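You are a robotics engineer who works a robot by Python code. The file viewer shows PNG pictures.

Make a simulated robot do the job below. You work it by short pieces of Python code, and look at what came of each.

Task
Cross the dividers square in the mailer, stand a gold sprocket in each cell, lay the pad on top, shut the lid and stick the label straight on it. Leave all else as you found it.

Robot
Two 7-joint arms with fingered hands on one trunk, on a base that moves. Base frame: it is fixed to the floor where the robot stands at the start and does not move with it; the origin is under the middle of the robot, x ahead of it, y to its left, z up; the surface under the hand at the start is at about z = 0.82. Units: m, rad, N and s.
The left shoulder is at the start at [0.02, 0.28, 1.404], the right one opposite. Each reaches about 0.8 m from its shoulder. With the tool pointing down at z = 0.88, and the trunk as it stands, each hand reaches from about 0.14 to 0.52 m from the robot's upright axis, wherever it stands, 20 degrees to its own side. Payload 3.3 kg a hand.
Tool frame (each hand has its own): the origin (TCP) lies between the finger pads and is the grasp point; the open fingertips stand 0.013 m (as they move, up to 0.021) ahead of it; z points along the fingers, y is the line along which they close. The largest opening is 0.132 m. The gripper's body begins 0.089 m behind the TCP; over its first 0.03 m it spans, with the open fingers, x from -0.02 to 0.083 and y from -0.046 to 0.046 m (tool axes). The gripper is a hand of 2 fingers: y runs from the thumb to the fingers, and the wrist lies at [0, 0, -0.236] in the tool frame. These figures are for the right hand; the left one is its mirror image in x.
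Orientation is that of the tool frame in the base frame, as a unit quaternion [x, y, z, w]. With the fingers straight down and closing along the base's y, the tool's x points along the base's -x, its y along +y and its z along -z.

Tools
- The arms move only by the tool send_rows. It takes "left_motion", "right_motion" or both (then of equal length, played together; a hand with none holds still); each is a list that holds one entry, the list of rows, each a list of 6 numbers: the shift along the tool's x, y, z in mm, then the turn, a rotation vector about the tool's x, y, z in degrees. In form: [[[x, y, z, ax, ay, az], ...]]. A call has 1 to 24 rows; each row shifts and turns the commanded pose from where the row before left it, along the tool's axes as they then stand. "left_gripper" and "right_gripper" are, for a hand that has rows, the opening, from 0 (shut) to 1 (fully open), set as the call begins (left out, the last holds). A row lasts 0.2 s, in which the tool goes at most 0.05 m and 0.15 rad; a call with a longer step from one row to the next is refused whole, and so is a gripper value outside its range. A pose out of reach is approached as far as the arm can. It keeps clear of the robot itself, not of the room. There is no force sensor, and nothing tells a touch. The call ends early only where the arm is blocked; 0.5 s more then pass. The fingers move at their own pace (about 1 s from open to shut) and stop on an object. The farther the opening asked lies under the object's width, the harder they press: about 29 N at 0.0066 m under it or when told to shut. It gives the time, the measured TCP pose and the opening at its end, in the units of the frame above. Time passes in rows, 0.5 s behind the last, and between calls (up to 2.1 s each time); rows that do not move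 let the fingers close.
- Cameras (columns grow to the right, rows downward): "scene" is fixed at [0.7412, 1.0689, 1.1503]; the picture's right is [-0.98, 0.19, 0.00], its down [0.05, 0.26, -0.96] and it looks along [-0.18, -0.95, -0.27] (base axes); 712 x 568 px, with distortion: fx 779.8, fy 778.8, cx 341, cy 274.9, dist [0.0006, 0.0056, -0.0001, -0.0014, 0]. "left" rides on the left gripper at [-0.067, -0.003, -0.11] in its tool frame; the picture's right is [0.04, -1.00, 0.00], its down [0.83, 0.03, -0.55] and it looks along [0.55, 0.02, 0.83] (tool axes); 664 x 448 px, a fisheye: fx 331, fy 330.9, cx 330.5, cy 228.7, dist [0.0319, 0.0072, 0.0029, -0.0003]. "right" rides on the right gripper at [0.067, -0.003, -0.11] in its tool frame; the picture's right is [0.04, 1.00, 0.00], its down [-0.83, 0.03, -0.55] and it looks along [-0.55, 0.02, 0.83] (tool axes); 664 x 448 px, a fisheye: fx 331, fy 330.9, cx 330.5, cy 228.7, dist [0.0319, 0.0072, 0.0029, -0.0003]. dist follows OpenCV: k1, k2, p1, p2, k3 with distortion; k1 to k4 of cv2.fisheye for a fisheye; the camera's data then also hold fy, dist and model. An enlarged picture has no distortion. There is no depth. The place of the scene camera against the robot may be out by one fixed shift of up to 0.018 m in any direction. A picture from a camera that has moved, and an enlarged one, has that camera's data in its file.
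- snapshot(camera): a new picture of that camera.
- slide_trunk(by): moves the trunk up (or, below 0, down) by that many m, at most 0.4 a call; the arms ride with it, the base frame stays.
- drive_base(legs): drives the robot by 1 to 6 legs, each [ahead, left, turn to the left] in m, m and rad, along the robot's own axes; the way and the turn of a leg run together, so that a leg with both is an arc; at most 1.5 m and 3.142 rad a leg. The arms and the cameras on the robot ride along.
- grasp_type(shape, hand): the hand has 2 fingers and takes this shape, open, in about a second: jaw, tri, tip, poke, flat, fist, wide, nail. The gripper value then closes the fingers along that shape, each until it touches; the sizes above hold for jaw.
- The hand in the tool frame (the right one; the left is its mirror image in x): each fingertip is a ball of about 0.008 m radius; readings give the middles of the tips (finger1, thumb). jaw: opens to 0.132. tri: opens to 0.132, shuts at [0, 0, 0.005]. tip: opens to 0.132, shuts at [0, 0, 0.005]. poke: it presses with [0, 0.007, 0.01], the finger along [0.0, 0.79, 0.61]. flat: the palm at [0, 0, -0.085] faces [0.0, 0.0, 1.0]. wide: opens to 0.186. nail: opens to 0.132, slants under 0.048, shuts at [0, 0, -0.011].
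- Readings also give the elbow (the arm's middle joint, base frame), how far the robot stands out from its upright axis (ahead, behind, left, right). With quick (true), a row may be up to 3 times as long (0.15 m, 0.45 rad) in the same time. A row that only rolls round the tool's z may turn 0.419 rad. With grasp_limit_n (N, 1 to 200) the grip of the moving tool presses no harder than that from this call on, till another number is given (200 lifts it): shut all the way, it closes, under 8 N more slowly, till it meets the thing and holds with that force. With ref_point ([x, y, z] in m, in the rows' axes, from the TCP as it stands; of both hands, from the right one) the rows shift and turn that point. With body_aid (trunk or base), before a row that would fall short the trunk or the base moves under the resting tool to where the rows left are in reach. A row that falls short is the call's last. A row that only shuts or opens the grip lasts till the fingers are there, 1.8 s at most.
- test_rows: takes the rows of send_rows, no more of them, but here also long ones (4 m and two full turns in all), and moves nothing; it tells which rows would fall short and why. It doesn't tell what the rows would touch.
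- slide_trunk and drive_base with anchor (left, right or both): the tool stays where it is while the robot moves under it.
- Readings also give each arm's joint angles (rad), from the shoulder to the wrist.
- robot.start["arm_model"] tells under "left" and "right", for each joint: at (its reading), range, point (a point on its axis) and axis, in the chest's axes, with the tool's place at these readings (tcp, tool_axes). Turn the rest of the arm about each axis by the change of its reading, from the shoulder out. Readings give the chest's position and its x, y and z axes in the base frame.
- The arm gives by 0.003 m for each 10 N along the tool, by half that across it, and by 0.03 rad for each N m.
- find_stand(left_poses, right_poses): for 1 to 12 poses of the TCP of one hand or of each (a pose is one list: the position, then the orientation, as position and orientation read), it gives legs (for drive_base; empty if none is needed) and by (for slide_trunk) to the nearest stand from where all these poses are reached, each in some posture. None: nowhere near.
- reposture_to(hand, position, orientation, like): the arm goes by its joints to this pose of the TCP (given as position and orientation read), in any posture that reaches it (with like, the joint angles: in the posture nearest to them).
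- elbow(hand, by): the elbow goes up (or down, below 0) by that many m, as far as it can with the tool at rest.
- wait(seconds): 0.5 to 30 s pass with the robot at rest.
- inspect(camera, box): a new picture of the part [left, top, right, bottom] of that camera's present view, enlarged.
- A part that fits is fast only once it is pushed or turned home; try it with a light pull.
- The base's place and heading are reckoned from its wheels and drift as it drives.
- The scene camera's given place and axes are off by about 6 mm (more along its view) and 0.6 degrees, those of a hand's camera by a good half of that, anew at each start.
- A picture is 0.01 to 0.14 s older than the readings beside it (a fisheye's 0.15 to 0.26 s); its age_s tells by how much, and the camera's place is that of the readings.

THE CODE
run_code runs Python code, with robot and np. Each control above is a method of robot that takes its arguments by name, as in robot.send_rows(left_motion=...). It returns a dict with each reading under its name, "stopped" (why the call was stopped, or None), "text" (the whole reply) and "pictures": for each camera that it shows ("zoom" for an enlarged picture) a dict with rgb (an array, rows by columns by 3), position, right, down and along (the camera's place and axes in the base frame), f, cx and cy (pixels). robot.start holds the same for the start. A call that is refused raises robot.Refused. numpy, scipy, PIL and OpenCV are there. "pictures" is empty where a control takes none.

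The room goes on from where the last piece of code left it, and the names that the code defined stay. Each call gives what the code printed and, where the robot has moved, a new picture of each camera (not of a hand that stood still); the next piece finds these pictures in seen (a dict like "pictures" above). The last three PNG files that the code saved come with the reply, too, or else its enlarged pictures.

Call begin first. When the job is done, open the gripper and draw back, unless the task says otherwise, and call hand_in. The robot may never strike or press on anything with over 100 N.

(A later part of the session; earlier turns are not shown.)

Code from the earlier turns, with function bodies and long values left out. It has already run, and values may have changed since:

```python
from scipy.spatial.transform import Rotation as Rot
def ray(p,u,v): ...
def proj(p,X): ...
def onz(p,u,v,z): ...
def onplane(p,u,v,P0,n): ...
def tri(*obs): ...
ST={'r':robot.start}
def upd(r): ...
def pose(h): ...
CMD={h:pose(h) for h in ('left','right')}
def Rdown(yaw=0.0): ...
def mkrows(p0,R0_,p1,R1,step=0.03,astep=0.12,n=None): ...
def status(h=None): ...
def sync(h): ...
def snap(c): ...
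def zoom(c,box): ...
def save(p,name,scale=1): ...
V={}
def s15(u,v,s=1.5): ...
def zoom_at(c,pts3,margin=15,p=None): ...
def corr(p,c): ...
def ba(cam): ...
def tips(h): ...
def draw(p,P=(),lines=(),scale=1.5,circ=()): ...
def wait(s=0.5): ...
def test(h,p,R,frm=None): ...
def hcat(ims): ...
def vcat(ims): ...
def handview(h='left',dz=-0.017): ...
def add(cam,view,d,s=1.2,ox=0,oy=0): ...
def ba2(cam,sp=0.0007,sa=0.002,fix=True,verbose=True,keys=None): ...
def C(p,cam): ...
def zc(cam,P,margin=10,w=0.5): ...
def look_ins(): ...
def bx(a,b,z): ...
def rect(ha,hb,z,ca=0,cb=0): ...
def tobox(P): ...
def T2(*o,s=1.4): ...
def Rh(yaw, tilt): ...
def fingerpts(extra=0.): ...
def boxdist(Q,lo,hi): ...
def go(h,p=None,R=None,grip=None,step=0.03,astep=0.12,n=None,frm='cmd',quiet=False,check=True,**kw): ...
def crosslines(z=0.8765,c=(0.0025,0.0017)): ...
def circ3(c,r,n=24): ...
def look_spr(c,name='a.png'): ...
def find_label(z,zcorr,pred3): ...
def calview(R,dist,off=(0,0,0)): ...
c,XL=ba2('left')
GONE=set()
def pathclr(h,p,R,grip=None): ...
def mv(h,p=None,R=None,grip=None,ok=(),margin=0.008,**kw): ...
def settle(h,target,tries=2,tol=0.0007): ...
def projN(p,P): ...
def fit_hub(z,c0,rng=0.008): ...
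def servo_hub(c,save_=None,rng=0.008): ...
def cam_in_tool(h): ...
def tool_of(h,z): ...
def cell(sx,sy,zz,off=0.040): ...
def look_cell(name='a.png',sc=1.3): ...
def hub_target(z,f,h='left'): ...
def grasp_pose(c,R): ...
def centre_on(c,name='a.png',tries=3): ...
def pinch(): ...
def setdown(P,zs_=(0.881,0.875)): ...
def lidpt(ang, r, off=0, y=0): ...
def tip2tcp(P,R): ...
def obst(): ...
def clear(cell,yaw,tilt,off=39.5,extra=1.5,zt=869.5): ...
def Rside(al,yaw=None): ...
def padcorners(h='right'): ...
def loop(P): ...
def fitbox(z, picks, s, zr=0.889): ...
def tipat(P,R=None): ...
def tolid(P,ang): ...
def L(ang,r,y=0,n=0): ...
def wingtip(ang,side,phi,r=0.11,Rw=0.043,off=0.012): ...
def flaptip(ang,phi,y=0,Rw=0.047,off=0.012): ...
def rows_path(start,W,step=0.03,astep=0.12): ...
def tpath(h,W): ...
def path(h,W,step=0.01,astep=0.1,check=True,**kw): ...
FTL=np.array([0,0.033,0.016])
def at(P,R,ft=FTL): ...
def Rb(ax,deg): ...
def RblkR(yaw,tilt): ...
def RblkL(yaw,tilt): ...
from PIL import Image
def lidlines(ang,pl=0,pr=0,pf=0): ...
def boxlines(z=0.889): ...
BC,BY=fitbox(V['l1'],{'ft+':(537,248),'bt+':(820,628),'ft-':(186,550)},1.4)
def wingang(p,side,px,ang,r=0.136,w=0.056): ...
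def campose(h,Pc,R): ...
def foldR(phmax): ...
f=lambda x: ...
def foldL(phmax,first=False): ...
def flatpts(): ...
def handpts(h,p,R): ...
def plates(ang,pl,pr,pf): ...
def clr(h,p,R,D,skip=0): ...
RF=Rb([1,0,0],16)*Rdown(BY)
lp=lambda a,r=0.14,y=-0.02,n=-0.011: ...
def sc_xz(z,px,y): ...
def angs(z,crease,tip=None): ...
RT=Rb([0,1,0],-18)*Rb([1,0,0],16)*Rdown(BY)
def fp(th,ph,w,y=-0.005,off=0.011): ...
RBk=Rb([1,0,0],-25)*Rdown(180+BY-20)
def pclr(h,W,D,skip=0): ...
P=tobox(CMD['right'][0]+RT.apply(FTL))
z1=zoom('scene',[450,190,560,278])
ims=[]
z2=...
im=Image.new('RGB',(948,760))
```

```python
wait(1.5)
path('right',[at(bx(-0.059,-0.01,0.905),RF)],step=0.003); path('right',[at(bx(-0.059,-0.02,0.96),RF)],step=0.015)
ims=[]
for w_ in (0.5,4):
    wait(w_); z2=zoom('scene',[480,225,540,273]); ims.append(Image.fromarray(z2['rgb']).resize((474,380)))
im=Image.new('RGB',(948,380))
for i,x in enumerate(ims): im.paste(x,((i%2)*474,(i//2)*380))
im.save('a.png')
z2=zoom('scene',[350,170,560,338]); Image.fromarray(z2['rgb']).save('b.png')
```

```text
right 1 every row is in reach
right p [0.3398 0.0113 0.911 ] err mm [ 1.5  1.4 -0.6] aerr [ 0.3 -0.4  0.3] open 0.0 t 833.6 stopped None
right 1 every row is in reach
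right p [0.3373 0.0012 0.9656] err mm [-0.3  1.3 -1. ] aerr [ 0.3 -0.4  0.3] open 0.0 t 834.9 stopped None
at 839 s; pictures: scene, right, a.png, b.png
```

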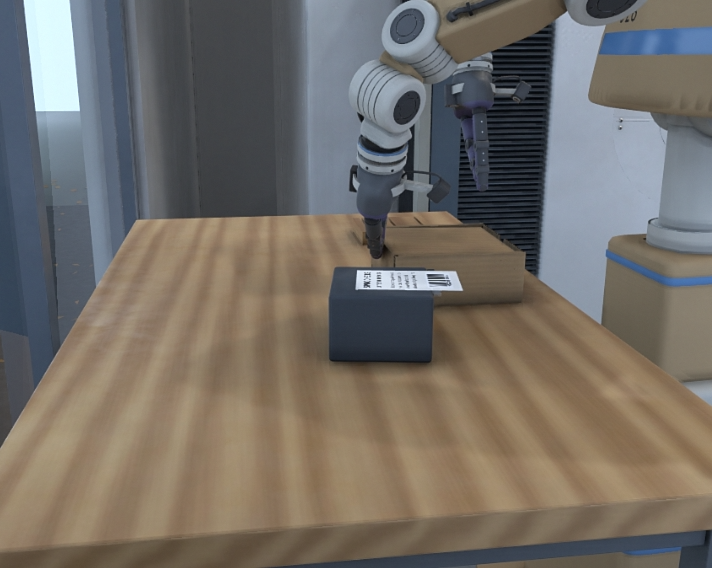

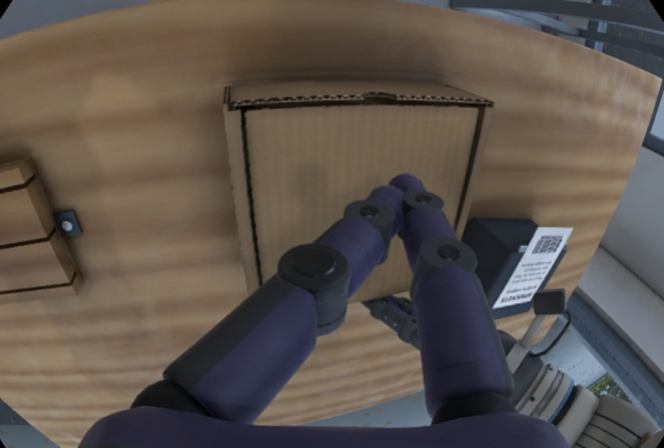

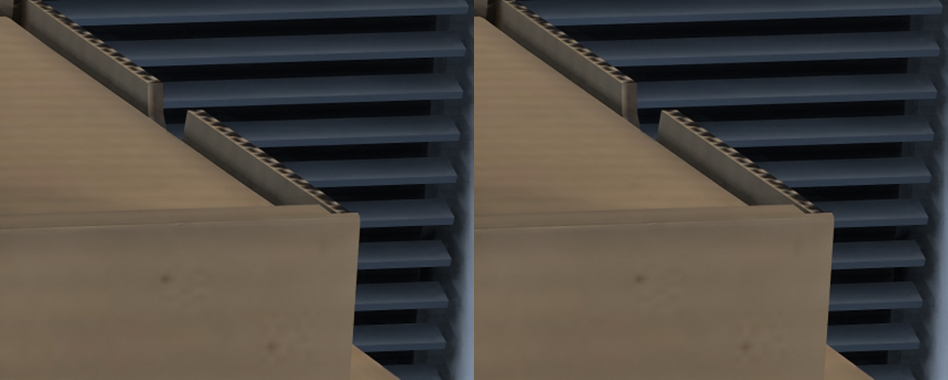

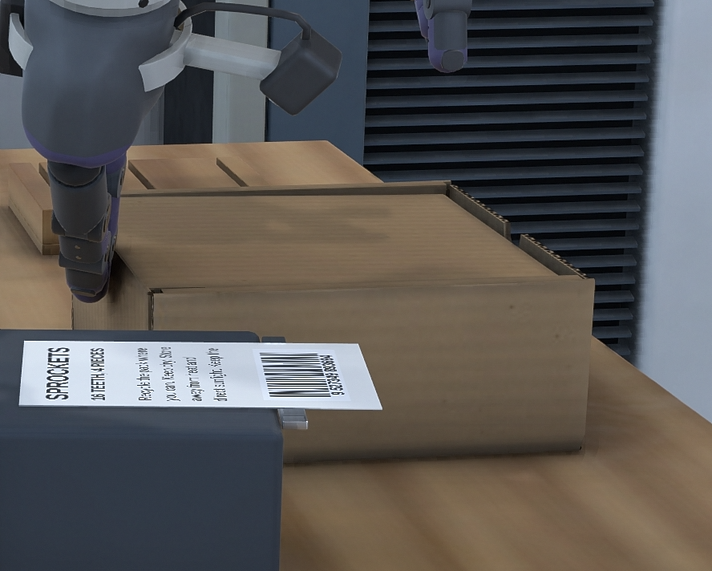

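```python
path('left',[at(bx(0.11,0.012,0.878),RBk),at(bx(0.112,0.02,0.95),RBk),at(bx(0.06,0.14,1.02),RBk),at(bx(-0.02,0.2,1.03),Rh(180-13,10))],step=0.022)
upd(robot.grasp_type(shape='jaw',hand='left'))
GONE.add('lid'); GONE.add('flap')
def Rfwd(yaw,pitch,top='finger'):
    # hand pointing along +x turned by yaw, pitched down by pitch
    M=np.array([[0,0,1],[1,0,0],[0,1,0]],float) if top=='finger' else np.array([[0,0,1],[-1,0,0],[0,-1,0]],float)
    return Rot.from_euler('z',yaw,degrees=True)*Rot.from_euler('y',pitch,degrees=True)*Rot.from_matrix(M)
pl7=lambda p,R: [float(x) for x in list(p)+list(R.as_quat())]
for top in ('finger','thumb'):
    pick=(np.array([0.462,0.277,0.897]),Rfwd(-13.2,3,top)); place=(bx(-0.04,0,0.927),Rfwd(BY,23,top))
    RP=Rb([0,1,0],-15)*Rb([1,0,0],25)*Rdown(BY)
    for nm,kw in (('pick',dict(left_poses=[pl7(*pick)])),('place',dict(left_poses=[pl7(*place)],right_poses=[pl7(*at(bx(0.055,0,0.897),RP))])),('all',dict(left_poses=[pl7(*pick),pl7(*place)],right_poses=[pl7(*at(bx(0.055,0,0.897),RP))]))):
        r=robot.find_stand(**kw); print(top,nm,r['text'].split('\n')[0:3])
z=zc('left',[np.array([x,y,0.895]) for x in (0.43,0.59) for y in (0.2,0.33)]); V['l5']=z
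draw(z,scale=1.4).save('a.png')
print(XL if 'XL' in globals() else None)
```

```text
left 4 every row is in reach
left p [0.3973 0.2825 1.0449] err mm [-2.6 -0.8 -0.9] aerr [ 0.3 -0.1  0. ] open 0.0001 t 843.8 stopped None
finger pick ['legs: []', 'by: 0.0']
finger place ['legs: []', 'by: 0.0']
finger all ['legs: []', 'by: 0.0']
thumb pick ['legs: []', 'by: 0.0']
thumb place ['legs: []', 'by: 0.0']
thumb all ['legs: []', 'by: 0.0']
{'LBL': array([0.4623, 0.316 , 0.8953]), 'LBR': array([0.4451, 0.2426, 0.8954]), 'LTL': array([0.5724, 0.2902, 0.8955]), 'LTR': array([0.5552, 0.2169, 0.8955]), 'sa': array([0.3686, 0.2612, 0.8637]), 'sc': array([0.6123, 0.405 , 0.8649]), 'bar+': array([0.4896, 0.3216, 0.8918]), 'sb': array([0.4929, 0.4719, 0.8642])}
at 845 s; pictures: scene, left, a.png
```

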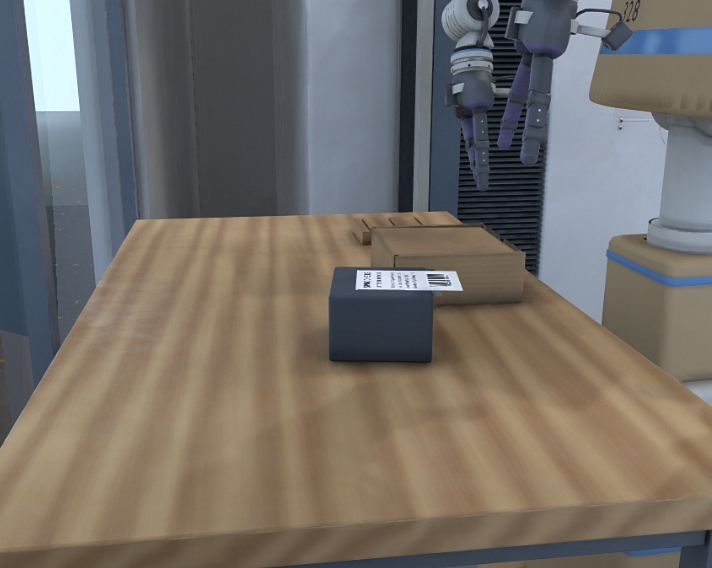

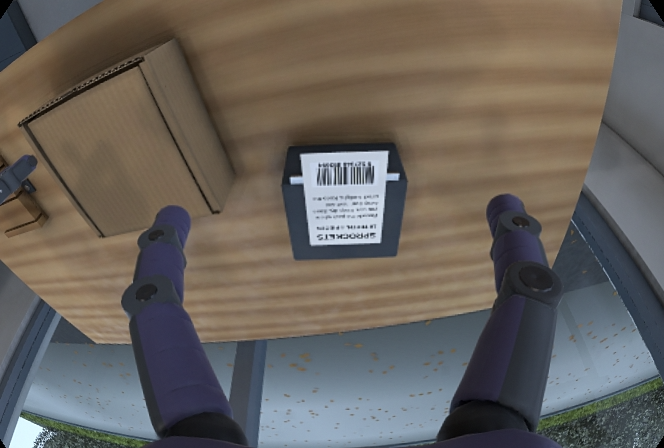

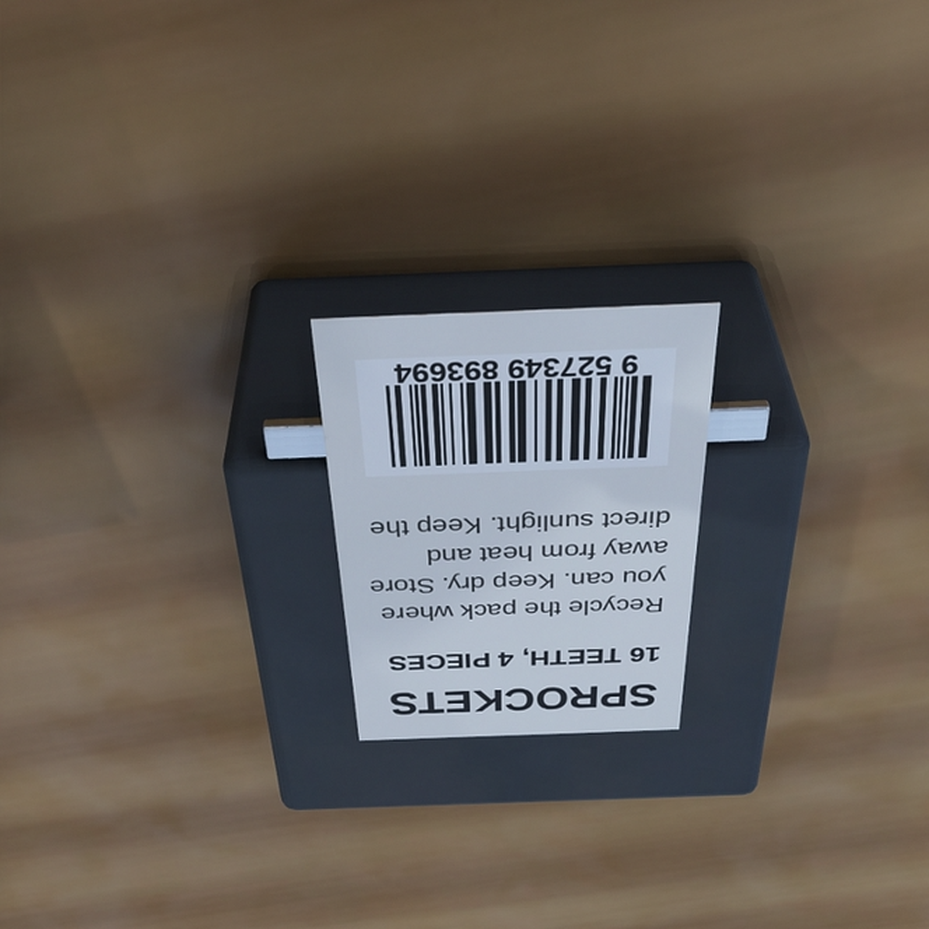

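```python
z=V['l5']
px={'LTL':(680,729),'LTR':(359,741),'LBR':(311,319),'LBL':(720,303)}
for zz in (0.8955,0.8985):
    Q={k:onz(z,*s15(*v,1.4),zz) for k,v in px.items()}
    print(zz,{k:v.round(4).tolist() for k,v in Q.items()}, np.linalg.norm(Q['LTL']-Q['LBL']),np.linalg.norm(Q['LBR']-Q['LBL']))
print(ST['r']['left_joint angles'],ST['r']['left_elbow'],ST['r']['chest position'])
for top in ('finger','thumb'):
    Rk=Rfwd(-13.2,3,top); Rm=Rfwd(-13.2,45,top)
    W=[(np.array([0.42,0.30,1.03]),Rm),(np.array([0.42,0.29,0.98]),Rk),(np.array([0.42,0.287,0.897]),Rk),(np.array([0.465,0.277,0.897]),Rk),(np.array([0.45,0.277,0.97]),Rk),(bx(-0.04,0,0.97),Rfwd(BY,23,top)),(bx(-0.04,0,0.927),Rfwd(BY,23,top)),(bx(-0.09,0,0.93),Rfwd(BY,23,top))]
    print(top,end=' '); tpath('left',W)
```

```text
0.8955 {'LTL': [0.5735, 0.2894, 0.8955], 'LTR': [0.5563, 0.2156, 0.8955], 'LBR': [0.4458, 0.2418, 0.8955], 'LBL': [0.4631, 0.3151, 0.8955]} 0.11330438771285029 0.07536657420104009
0.8985 {'LTL': [0.5703, 0.2896, 0.8985], 'LTR': [0.5533, 0.2166, 0.8985], 'LBR': [0.4441, 0.2425, 0.8985], 'LBL': [0.4613, 0.315, 0.8985]} 0.11191948086207494 0.07444537699908335
[2.072, 0.62, -1.993, 2.023, -1.218, 0.134, 1.15] [0.2485, 0.4676, 1.3947] [0.0057, 0.0391, 1.282]
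finger left 9 left hand would fall short: row 7, 8, 9 (row 7: the arm would meet the robot's body; short by 0.046 m and 0.07 rad; the last pose is in reach with the trunk moved by 0.05 m; with body_aid the robot looks for a place from which the rows are in reach)
thumb left 9 left hand would fall short: row 7, 8, 9 (row 7: joint 5, 7 at its end (1 is at the shoulder); short by 0.14 m and 0.227 rad; the last pose is in reach with the trunk moved by 0.05 m; with body_aid the robot looks for a place from which the rows are in reach)
at 845 s; pictures: scene
```

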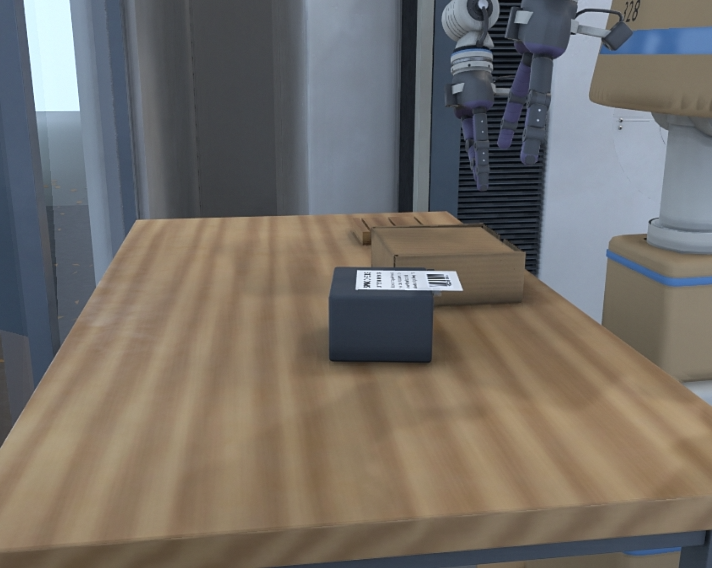

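```python
def Rlab(yaw,pitch,off,top):
    # label axis: yaw, pitched down by pitch; hand yawed by off within the label's plane
    return Rot.from_euler('z',yaw,degrees=True)*Rot.from_euler('y',pitch,degrees=True)*Rfwd(off,0,top)
for top in ('finger','thumb'):
  for off in (-25,-40):
    Rk=Rlab(-13.2,2,off,top); Rm=Rfwd(-13.2+off,45,top); Rp=Rlab(BY,25,off,top); dz=Rp.apply([0,0,1]); dk=Rk.apply([0,0,1])
    Pk=np.array([0.465,0.277,0.897])
    W=[(np.array([0.42,0.30,1.03]),Rm),(Pk-0.045*dk+[0,0,0.08],Rk),(Pk-0.045*dk,Rk),(Pk,Rk),(np.array([0.45,0.277,0.97]),Rk),(bx(-0.04,0,0.97),Rp),(bx(-0.04,0,0.931),Rp),(bx(-0.04,0,0.931)-0.05*dz,Rp)]
    print(top,off,end=' '); tpath('left',W)
```

```text
finger -25 left 9 every row is in reach
finger -40 left 9 every row is in reach
thumb -25 left 10 every row is in reach
thumb -40 left 10 every row is in reach
at 845 s; pictures: scene
```

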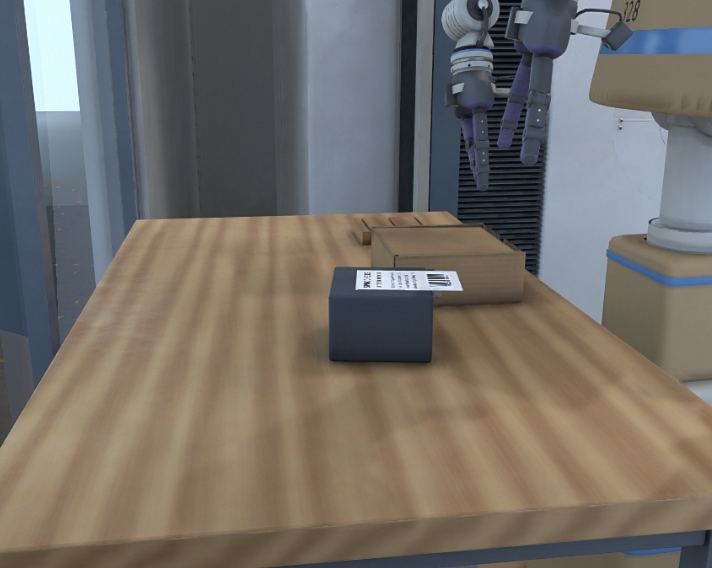

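```python
Q={k:onz(V['l5'],*s15(*v,1.4),0.8955) for k,v in px.items()}
ax=(Q['LTL']+Q['LTR']-Q['LBL']-Q['LBR'])/2; ax/=np.linalg.norm(ax); LY=np.degrees(np.arctan2(ax[1],ax[0])); print(LY)
E0=(Q['LBL']+Q['LBR'])/2
OFF=-28
Rk=Rlab(LY,4,OFF,'finger'); dk=Rk.apply([0,0,1])
Pp=E0+ax*0.012; Pp[2]=0.8975     # pinch point (between tip centres)
Pk=Pp-0.005*dk
print(Pk)
go('left',np.array([0.41,0.30,1.03]),Rfwd(LY+OFF,45,'finger'),grip=0.22,grasp_limit_n=200)
go('left',Pk-0.045*dk+[0,0,0.08],Rk)
print(ST['r']['left_joint angles'],ST['r']['left_elbow'],ST['r']['left_fingertips'])
wait(0.5)
```

```text
-13.225991790156307
[0.4624 0.279  0.8978]
left p [0.4092 0.3018 1.0287] err mm [-0.8  1.8 -1.3] aerr [ 0.5 -0.1  0.1] open 0.0274 t 848.0 stopped None
left p [0.4274 0.3106 0.9795] err mm [-1.2  2.  -1.1] aerr [ 0.4 -0.1 -0.2] open 0.0274 t 849.8 stopped None
[0.925, 1.143, -2.107, 1.737, 0.941, 0.25, 1.155] [0.1282, 0.5751, 1.1845] [[0.0001, 0.0225, 0.0064], [0.0008, -0.0236, 0.0045]]
at 850 s; pictures: scene, left
```

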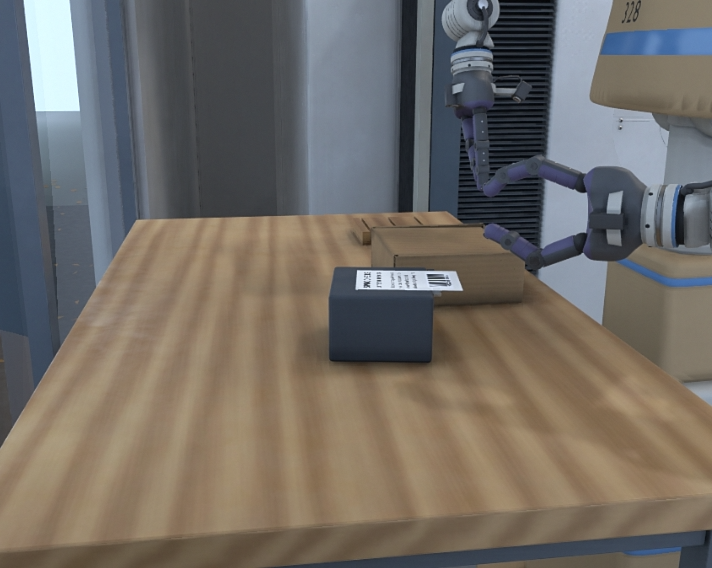

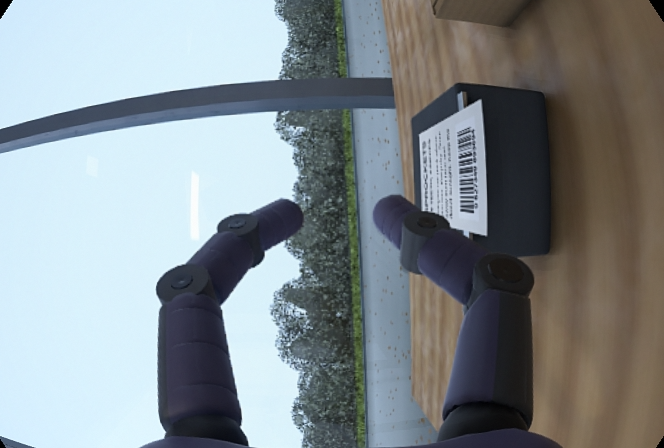

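```python
def fkpts(h):
    m=robot.start['arm_model'][h]; q=np.array(ST['r'][h+'_joint angles'])-np.array(m['at'])
    P=[np.array(p,float) for p in m['point']]+[np.array(m['tcp'],float)]; A=[np.array(a,float) for a in m['axis']]
    for i in range(7):
        R=Rot.from_rotvec(A[i]/np.linalg.norm(A[i])*q[i])
        for j in range(i+1,8): P[j]=P[i]+R.apply(P[j]-P[i])
        for j in range(i+1,7): A[j]=R.apply(A[j])
    M=np.array(ST['r']['chest axes']).T; c=np.array(ST['r']['chest position'])
    return np.array([c+M@p for p in P]),np.array([M@a for a in A])
P,A=fkpts('left'); print(P.round(3)); print(A.round(2))
RV=Rb([1,0,0],35)*Rdown(BY-25)
W=[at(bx(-0.02,0.02,1.02),RV),at(bx(0.02,0.07,1.0),RV)]
tpath('right',W)
```

```text
[[0.021 0.252 1.283]
 [0.021 0.319 1.283]
 [0.05  0.398 1.261]
 [0.126 0.573 1.184]
 [0.186 0.497 1.01 ]
 [0.248 0.464 0.998]
 [0.289 0.427 0.995]
 [0.425 0.308 0.983]]
[[-0.   -1.   -0.  ]
 [ 0.61 -0.    0.79]
 [-0.33 -0.91  0.25]
 [-0.89  0.21 -0.4 ]
 [-0.38 -0.84  0.4 ]
 [-0.32 -0.28 -0.9 ]
 [-0.75  0.66  0.06]]
right 2 every row is in reach
at 850 s; pictures: scene
```

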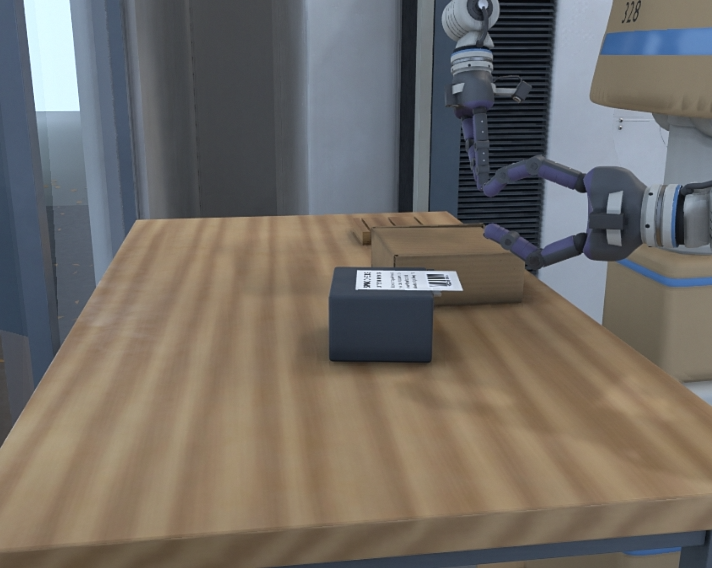

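```python
path('right',W,step=0.025)
go('left',Pk-0.045*dk,Rk,step=0.015)
go('left',Pk-0.03*dk,Rk,step=0.008)
wait(0.5)
z2=zoom('scene',[400,235,520,331]); Image.fromarray(z2['rgb']).save('a.png')
z=zc('left',[E0+np.array([0,y,zz]) for y in (-0.045,0.045) for zz in (-0.03,0.03)],w=0); draw(z,P=[Q['LBL'],Q['LBR'],Q['LTL'],Q['LTR']],scale=1.2).save('b.png'); print(z['position'])
z=zc('right',[E0+np.array([x,y,0]) for y in (-0.06,0.06) for x in (-0.05,0.12)],w=0); draw(z,P=[Q['LBL'],Q['LBR'],Q['LTL'],Q['LTR']],scale=1.2).save('c.png')
print(tips('left'))
```

```text
right 2 every row is in reach
right p [0.4086 0.0891 0.9961] err mm [-1.1  2.1 -0.4] aerr [ 0.1 -0.   0.4] open 0.0 t 852.5 stopped None
left p [0.4295 0.3107 0.899 ] err mm [ 0.9  2.1 -1.6] aerr [ 0.3 -0.1 -0. ] open 0.0274 t 854.9 stopped None
left p [0.4399 0.2996 0.8984] err mm [ 0.   0.8 -1.3] aerr [ 0.3 -0.1  0. ] open 0.0274 t 855.8 stopped None
[0.3097 0.3183 0.9052]
[array([0.4463, 0.295 , 0.9205]), array([0.4422, 0.2977, 0.8746])]
at 856 s; pictures: scene, right, left, a.png, b.png, c.png
```

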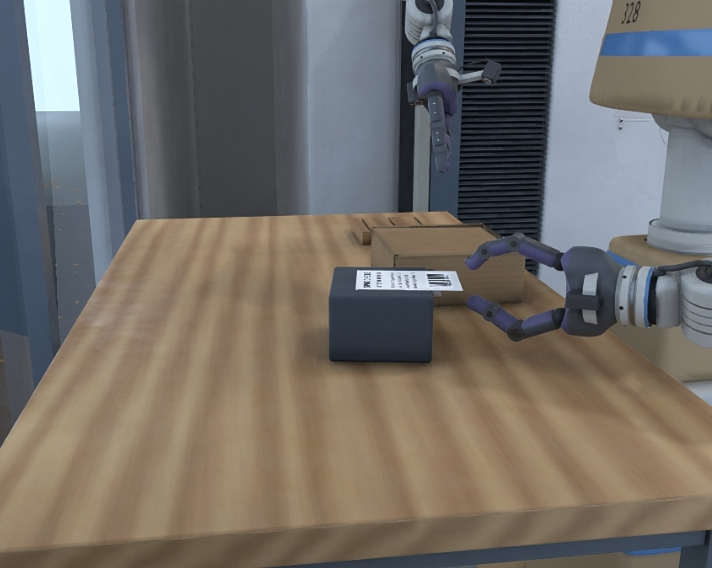

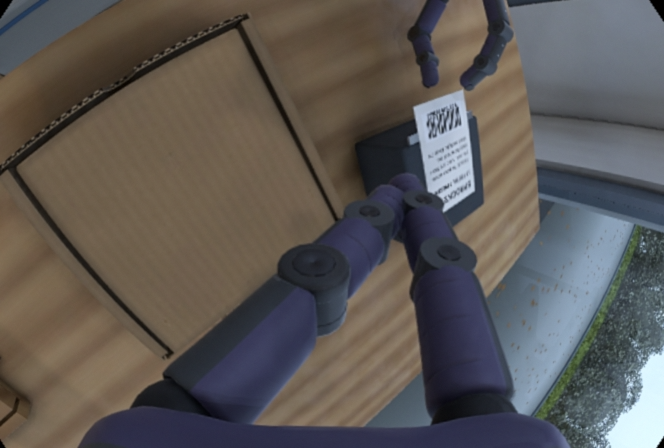

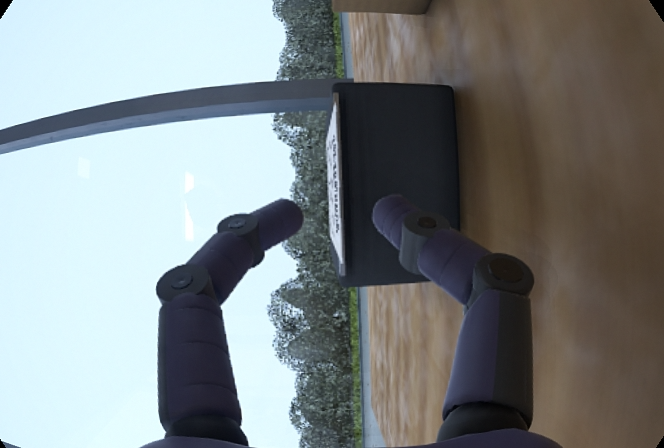

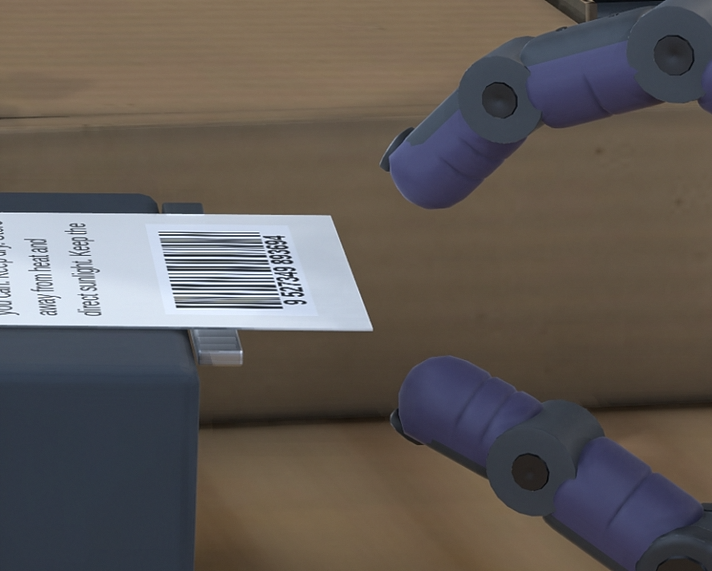

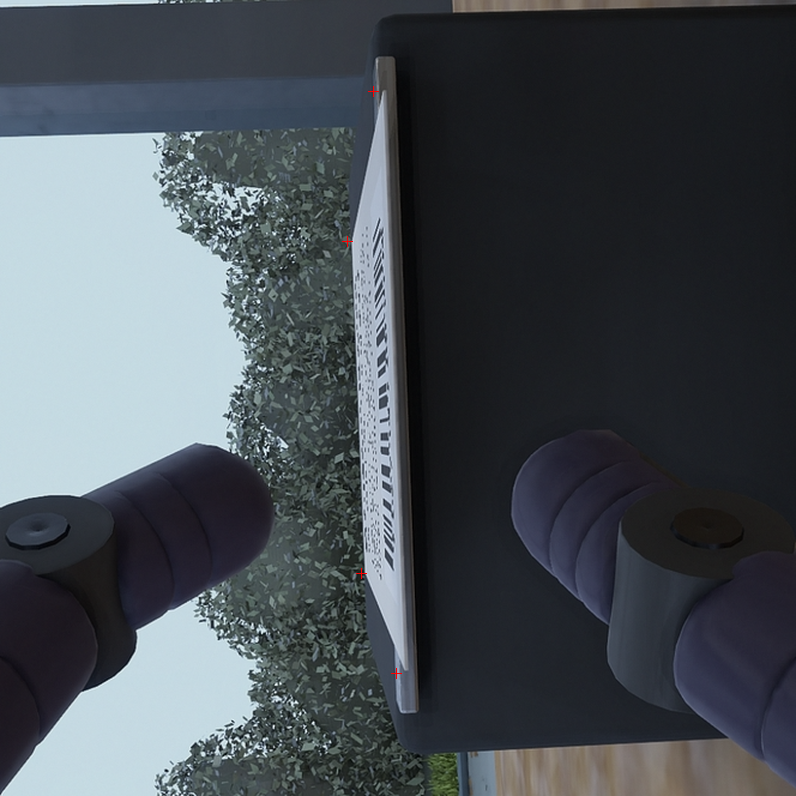

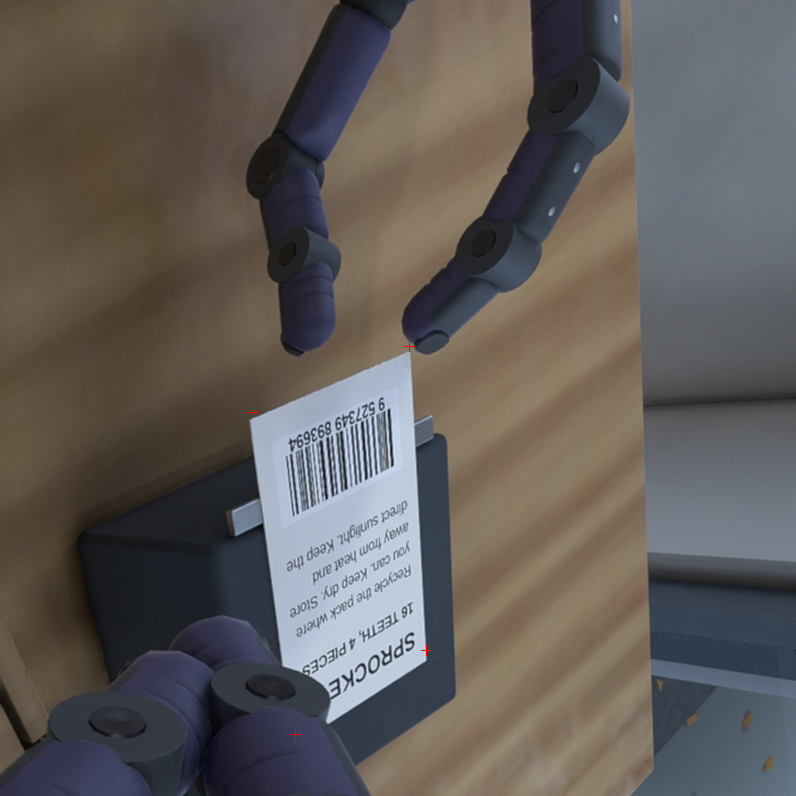

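```python
go('left',Pk+[0,0,-0.0003],Rk,step=0.006)
wait(0.5); print(tips('left'))
z2=zoom('scene',[400,235,520,331]); Image.fromarray(z2['rgb']).save('a.png')
z=zc('left',[E0+np.array([0,y,zz]) for y in (-0.045,0.045) for zz in (-0.03,0.03)],w=0); draw(z,P=[Q['LBL'],Q['LBR'],Q['LTL'],Q['LTR']],scale=1.2).save('b.png'); print(z['position'])
```

```text
left p [0.4623 0.2803 0.897 ] err mm [-0.1  1.3 -0.5] aerr [ 0.2 -0.2 -0.2] open 0.0274 t 857.9 stopped None
[array([0.4688, 0.2757, 0.919 ]), array([0.4647, 0.2784, 0.8731])]
[0.333  0.2988 0.9048]
at 858 s; pictures: scene, left, a.png, b.png
```

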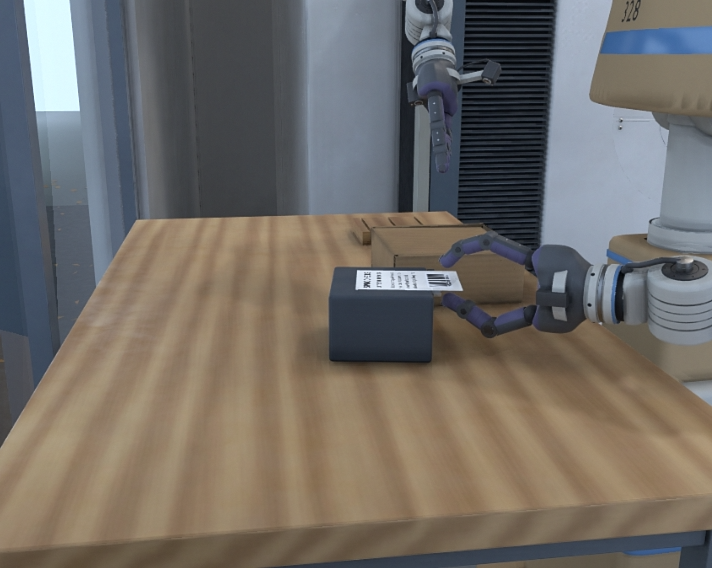

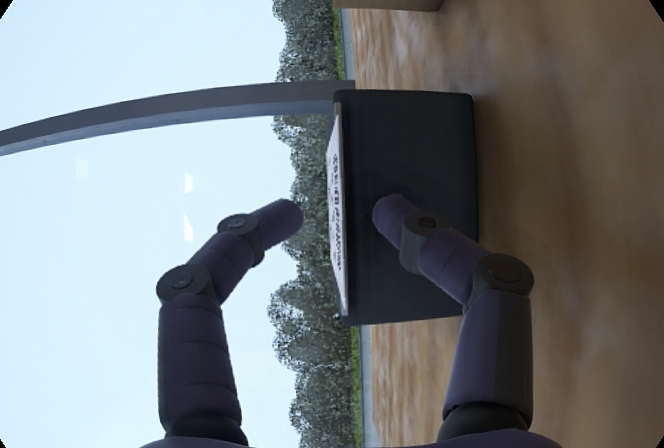

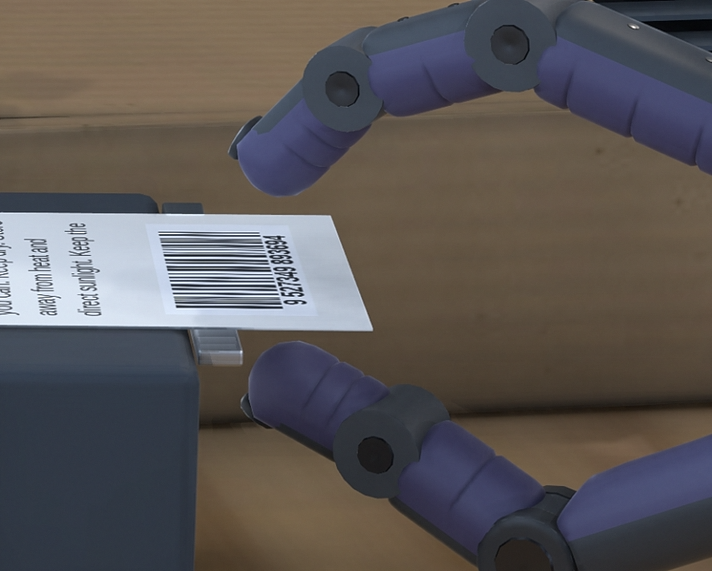

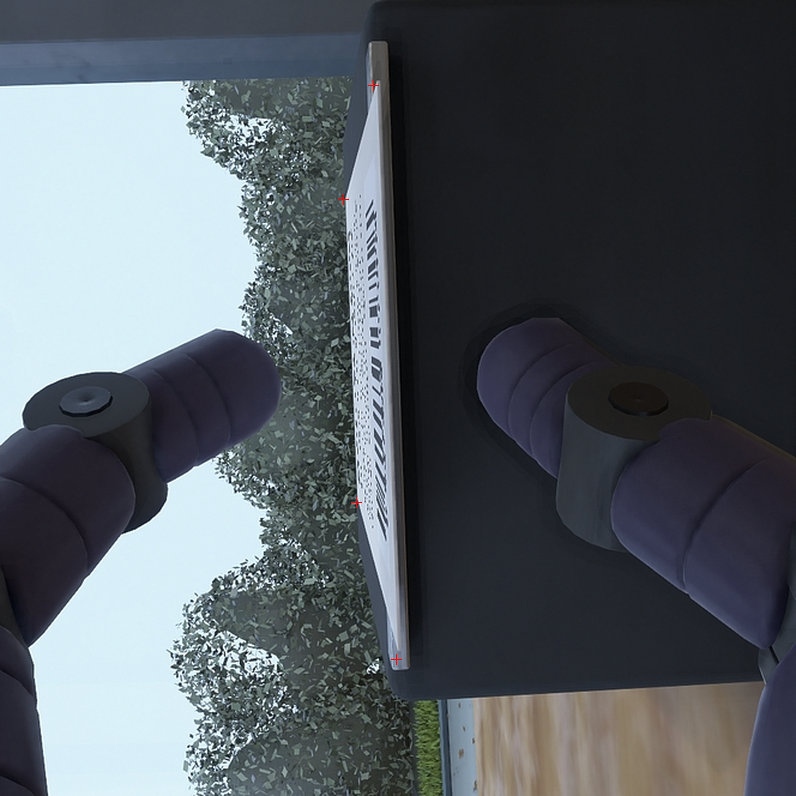

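```python
upd(robot.send_rows(left_motion=[[[0,0,0,0,0,0]]],left_gripper=0.0)); wait(0.5); status('left')
z2=zoom('scene',[345,215,515,351]); Image.fromarray(z2['rgb']).save('a.png')
go('left',CMD['left'][0]+[0,0,0.008]-0.002*ax,Rk,step=0.002); wait(0.5)
z2=zoom('scene',[345,215,515,351]); Image.fromarray(z2['rgb']).save('b.png')
```

```text
left p [0.4624 0.2804 0.8971] err mm [ 0.   1.4 -0.4] aerr [ 0.3 -0.1  0. ] open 0.0 t 860.4 stopped None
left p [0.4596 0.2818 0.9052] err mm [-0.8  2.3 -0.3] aerr [0.3 0.1 0.1] open 0.0 t 861.6 stopped None
at 862 s; pictures: scene, left, a.png, b.png
```

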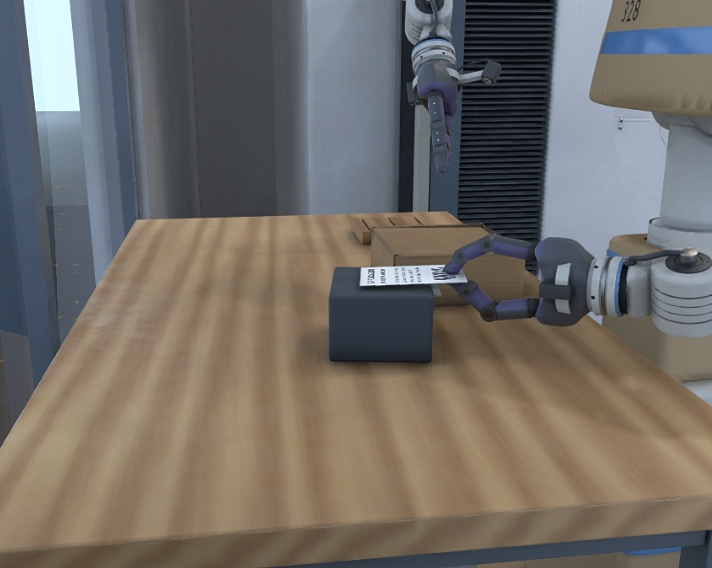

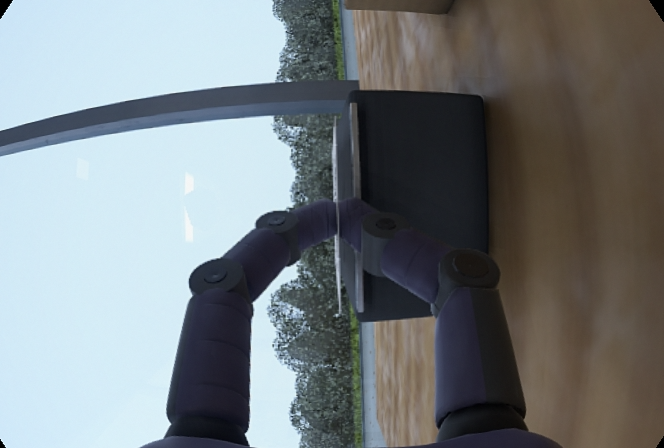

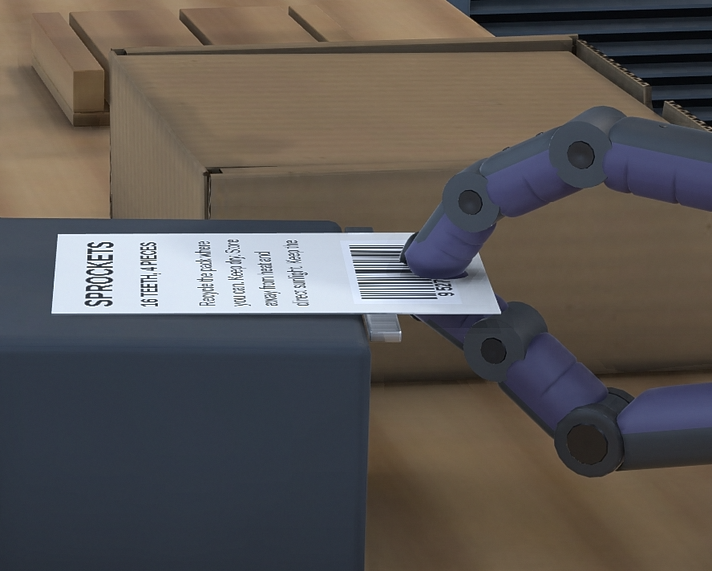

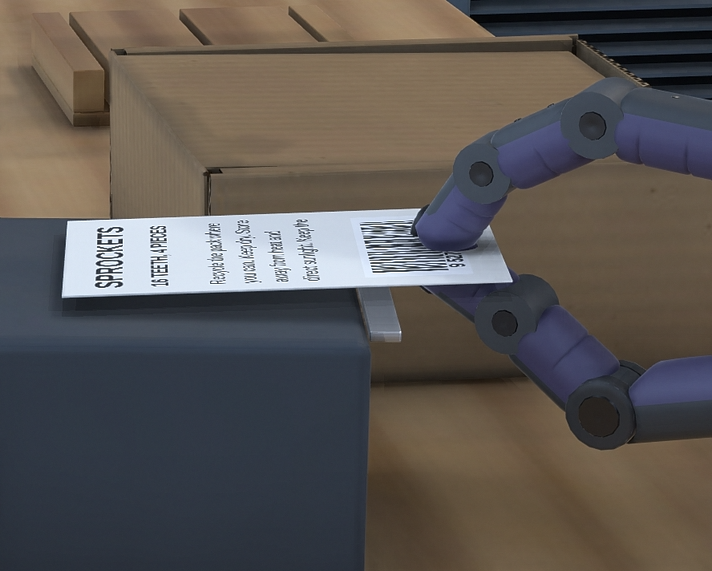

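```python
go('left',CMD['left'][0]+[0,0,0.03],Rk,step=0.008)
go('left',CMD['left'][0]+[-0.02,0,0.05],Rk,step=0.015)
RV2=Rb([1,0,0],25)*Rdown(BY-10)
W=[at(bx(0.03,-0.10,1.0),RV2)]
path('right',W,step=0.025)
wait(0.5)
z2=zoom('scene',[345,130,535,282]); Image.fromarray(z2['rgb']).save('a.png')
z=zc('right',[bx(a_,b,0.889) for a_ in (-0.095,0.095) for b in (-0.1,0.1)],w=0); V['r6']=z; draw(z,lines=boxlines(),scale=1.4).save('b.png')
p_,R_=pose('left')
z=zc('left',[p_+R_.apply([x,y,zz]) for x in (-0.09,0.04) for y in (-0.03,0.03) for zz in (0,0.08)],w=0); draw(z,scale=1.2).save('c.png')
```

```text
left p [0.4593 0.2801 0.9353] err mm [-1.1  0.6 -0.2] aerr [0.3 0.1 0.1] open 0.0 t 863.3 stopped None
left p [0.4391 0.2818 0.985 ] err mm [-1.3  2.3 -0.5] aerr [0.4 0.1 0.2] open 0.0 t 864.5 stopped None
right 1 every row is in reach
right p [ 0.4164 -0.0827  1.0007] err mm [ 1.5  3.5 -0.5] aerr [ 0.2 -0.2  0.3] open 0.0 t 866.4 stopped None
at 867 s; pictures: scene, right, left, a.png, b.png, c.png
```

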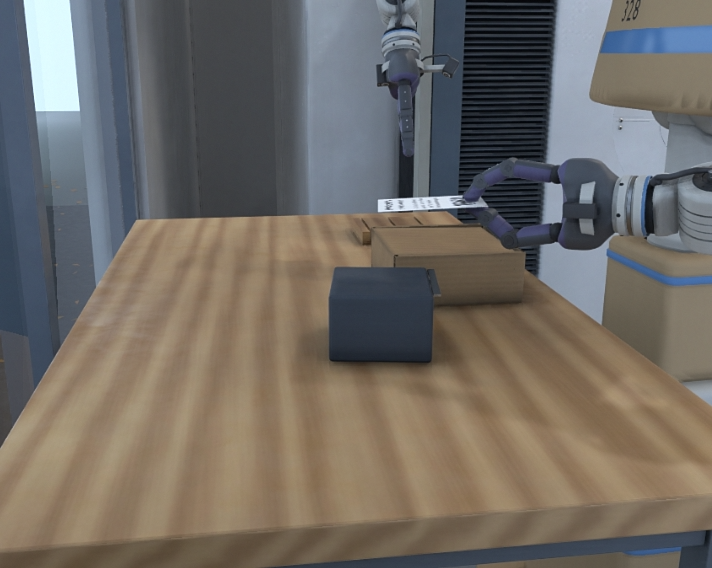

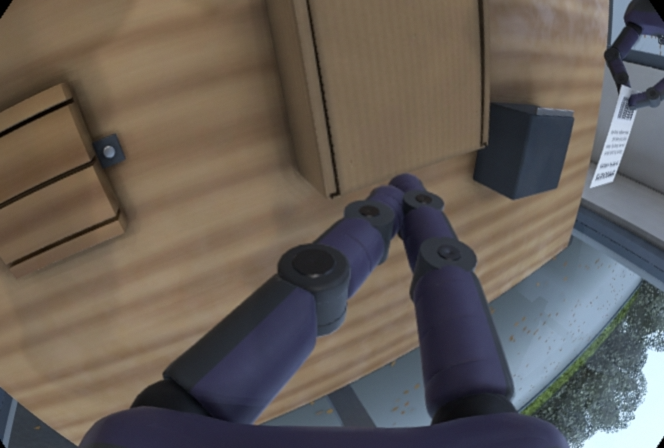

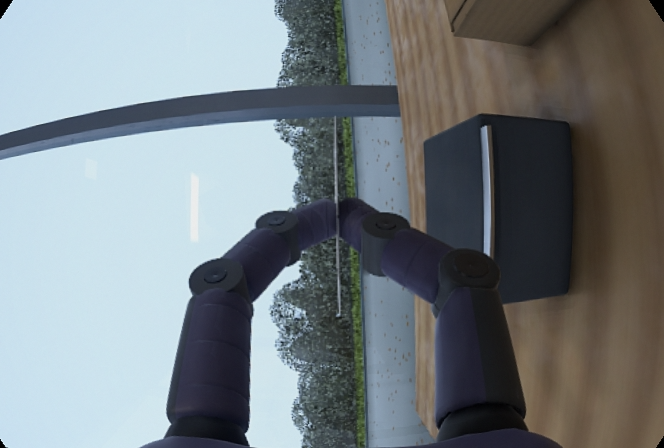

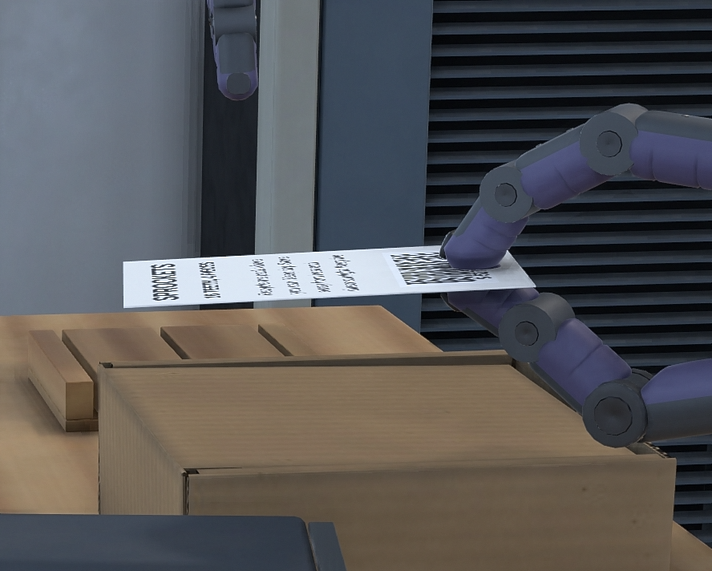

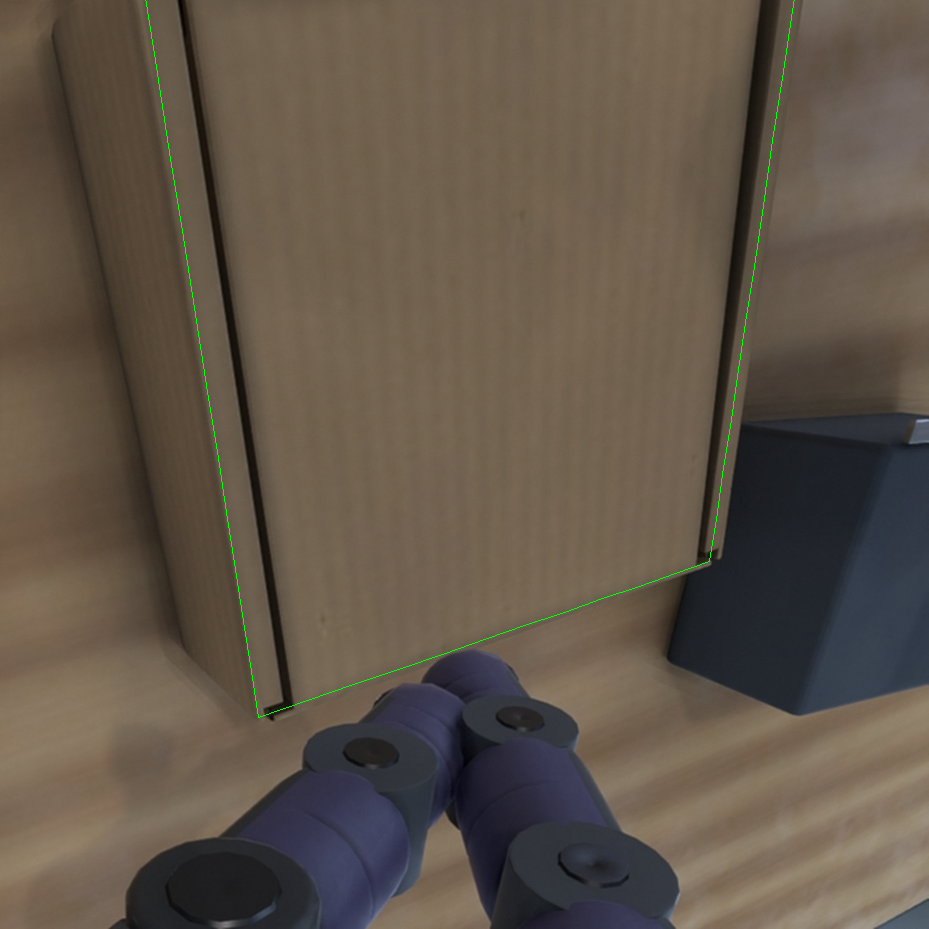

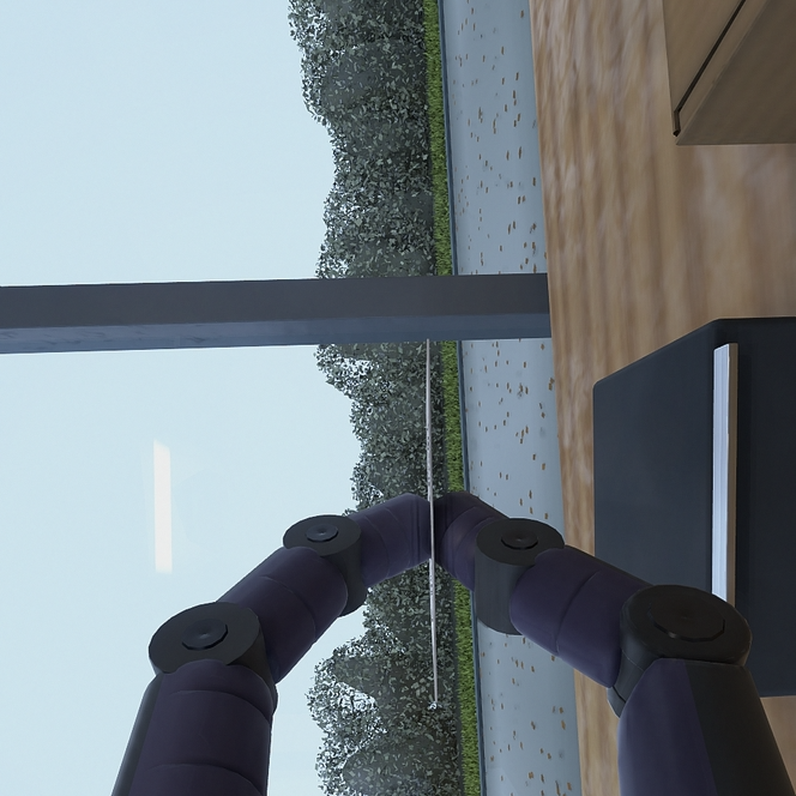

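```python
AL=23.0; YAWC=0.0
def labpose(far,al=AL,yawc=0.0):
    R=Rlab(BY+yawc,al+1.7,OFF,'finger'); a=(Rot.from_euler('z',BY+yawc,degrees=True)*Rot.from_euler('y',al,degrees=True)).apply([1,0,0])
    pin=np.asarray(far)-0.1005*a
    return (pin-0.005*R.apply([0,0,1]),R)
FAR=bx(0.061,0.0,0.889)
RV2=Rb([1,0,0],22)*Rdown(BY-15)
path('right',[at(bx(-0.015,-0.125,1.0),RV2)],step=0.025)
W=[(np.array([0.39,0.17,1.0]),Rlab(-8,15,OFF,'finger')),labpose(FAR+[0,0,0.06]),labpose(FAR+[0,0,0.025])]
path('left',W,step=0.015,astep=0.06)
z=zc('right',[bx(a_,b,z_) for a_ in (-0.095,0.095) for b in (-0.1,0.1) for z_ in (0.889,0.93)]); V['r6']=z; draw(z,lines=boxlines(),scale=1.4).save('b.png')
z2=zoom('scene',[350,150,560,318]); Image.fromarray(z2['rgb']).save('a.png')
print(ST['r']['left_joint angles'])
```

```text
right 1 every row is in reach
right p [ 0.3661 -0.105   1.0021] err mm [ 0.6  1.9 -1.2] aerr [-0.2 -0.3  0.2] open 0.0 t 868.5 stopped None
left 3 every row is in reach
left p [0.3649 0.056  0.953 ] err mm [-0.4  0.5 -2.1] aerr [ 0.3 -0.3 -0.1] open 0.0 t 873.6 stopped None
[0.684, 0.44, -1.937, 2.084, 1.122, -0.791, 0.541]
at 874 s; pictures: scene, right, left, b.png, a.png
```

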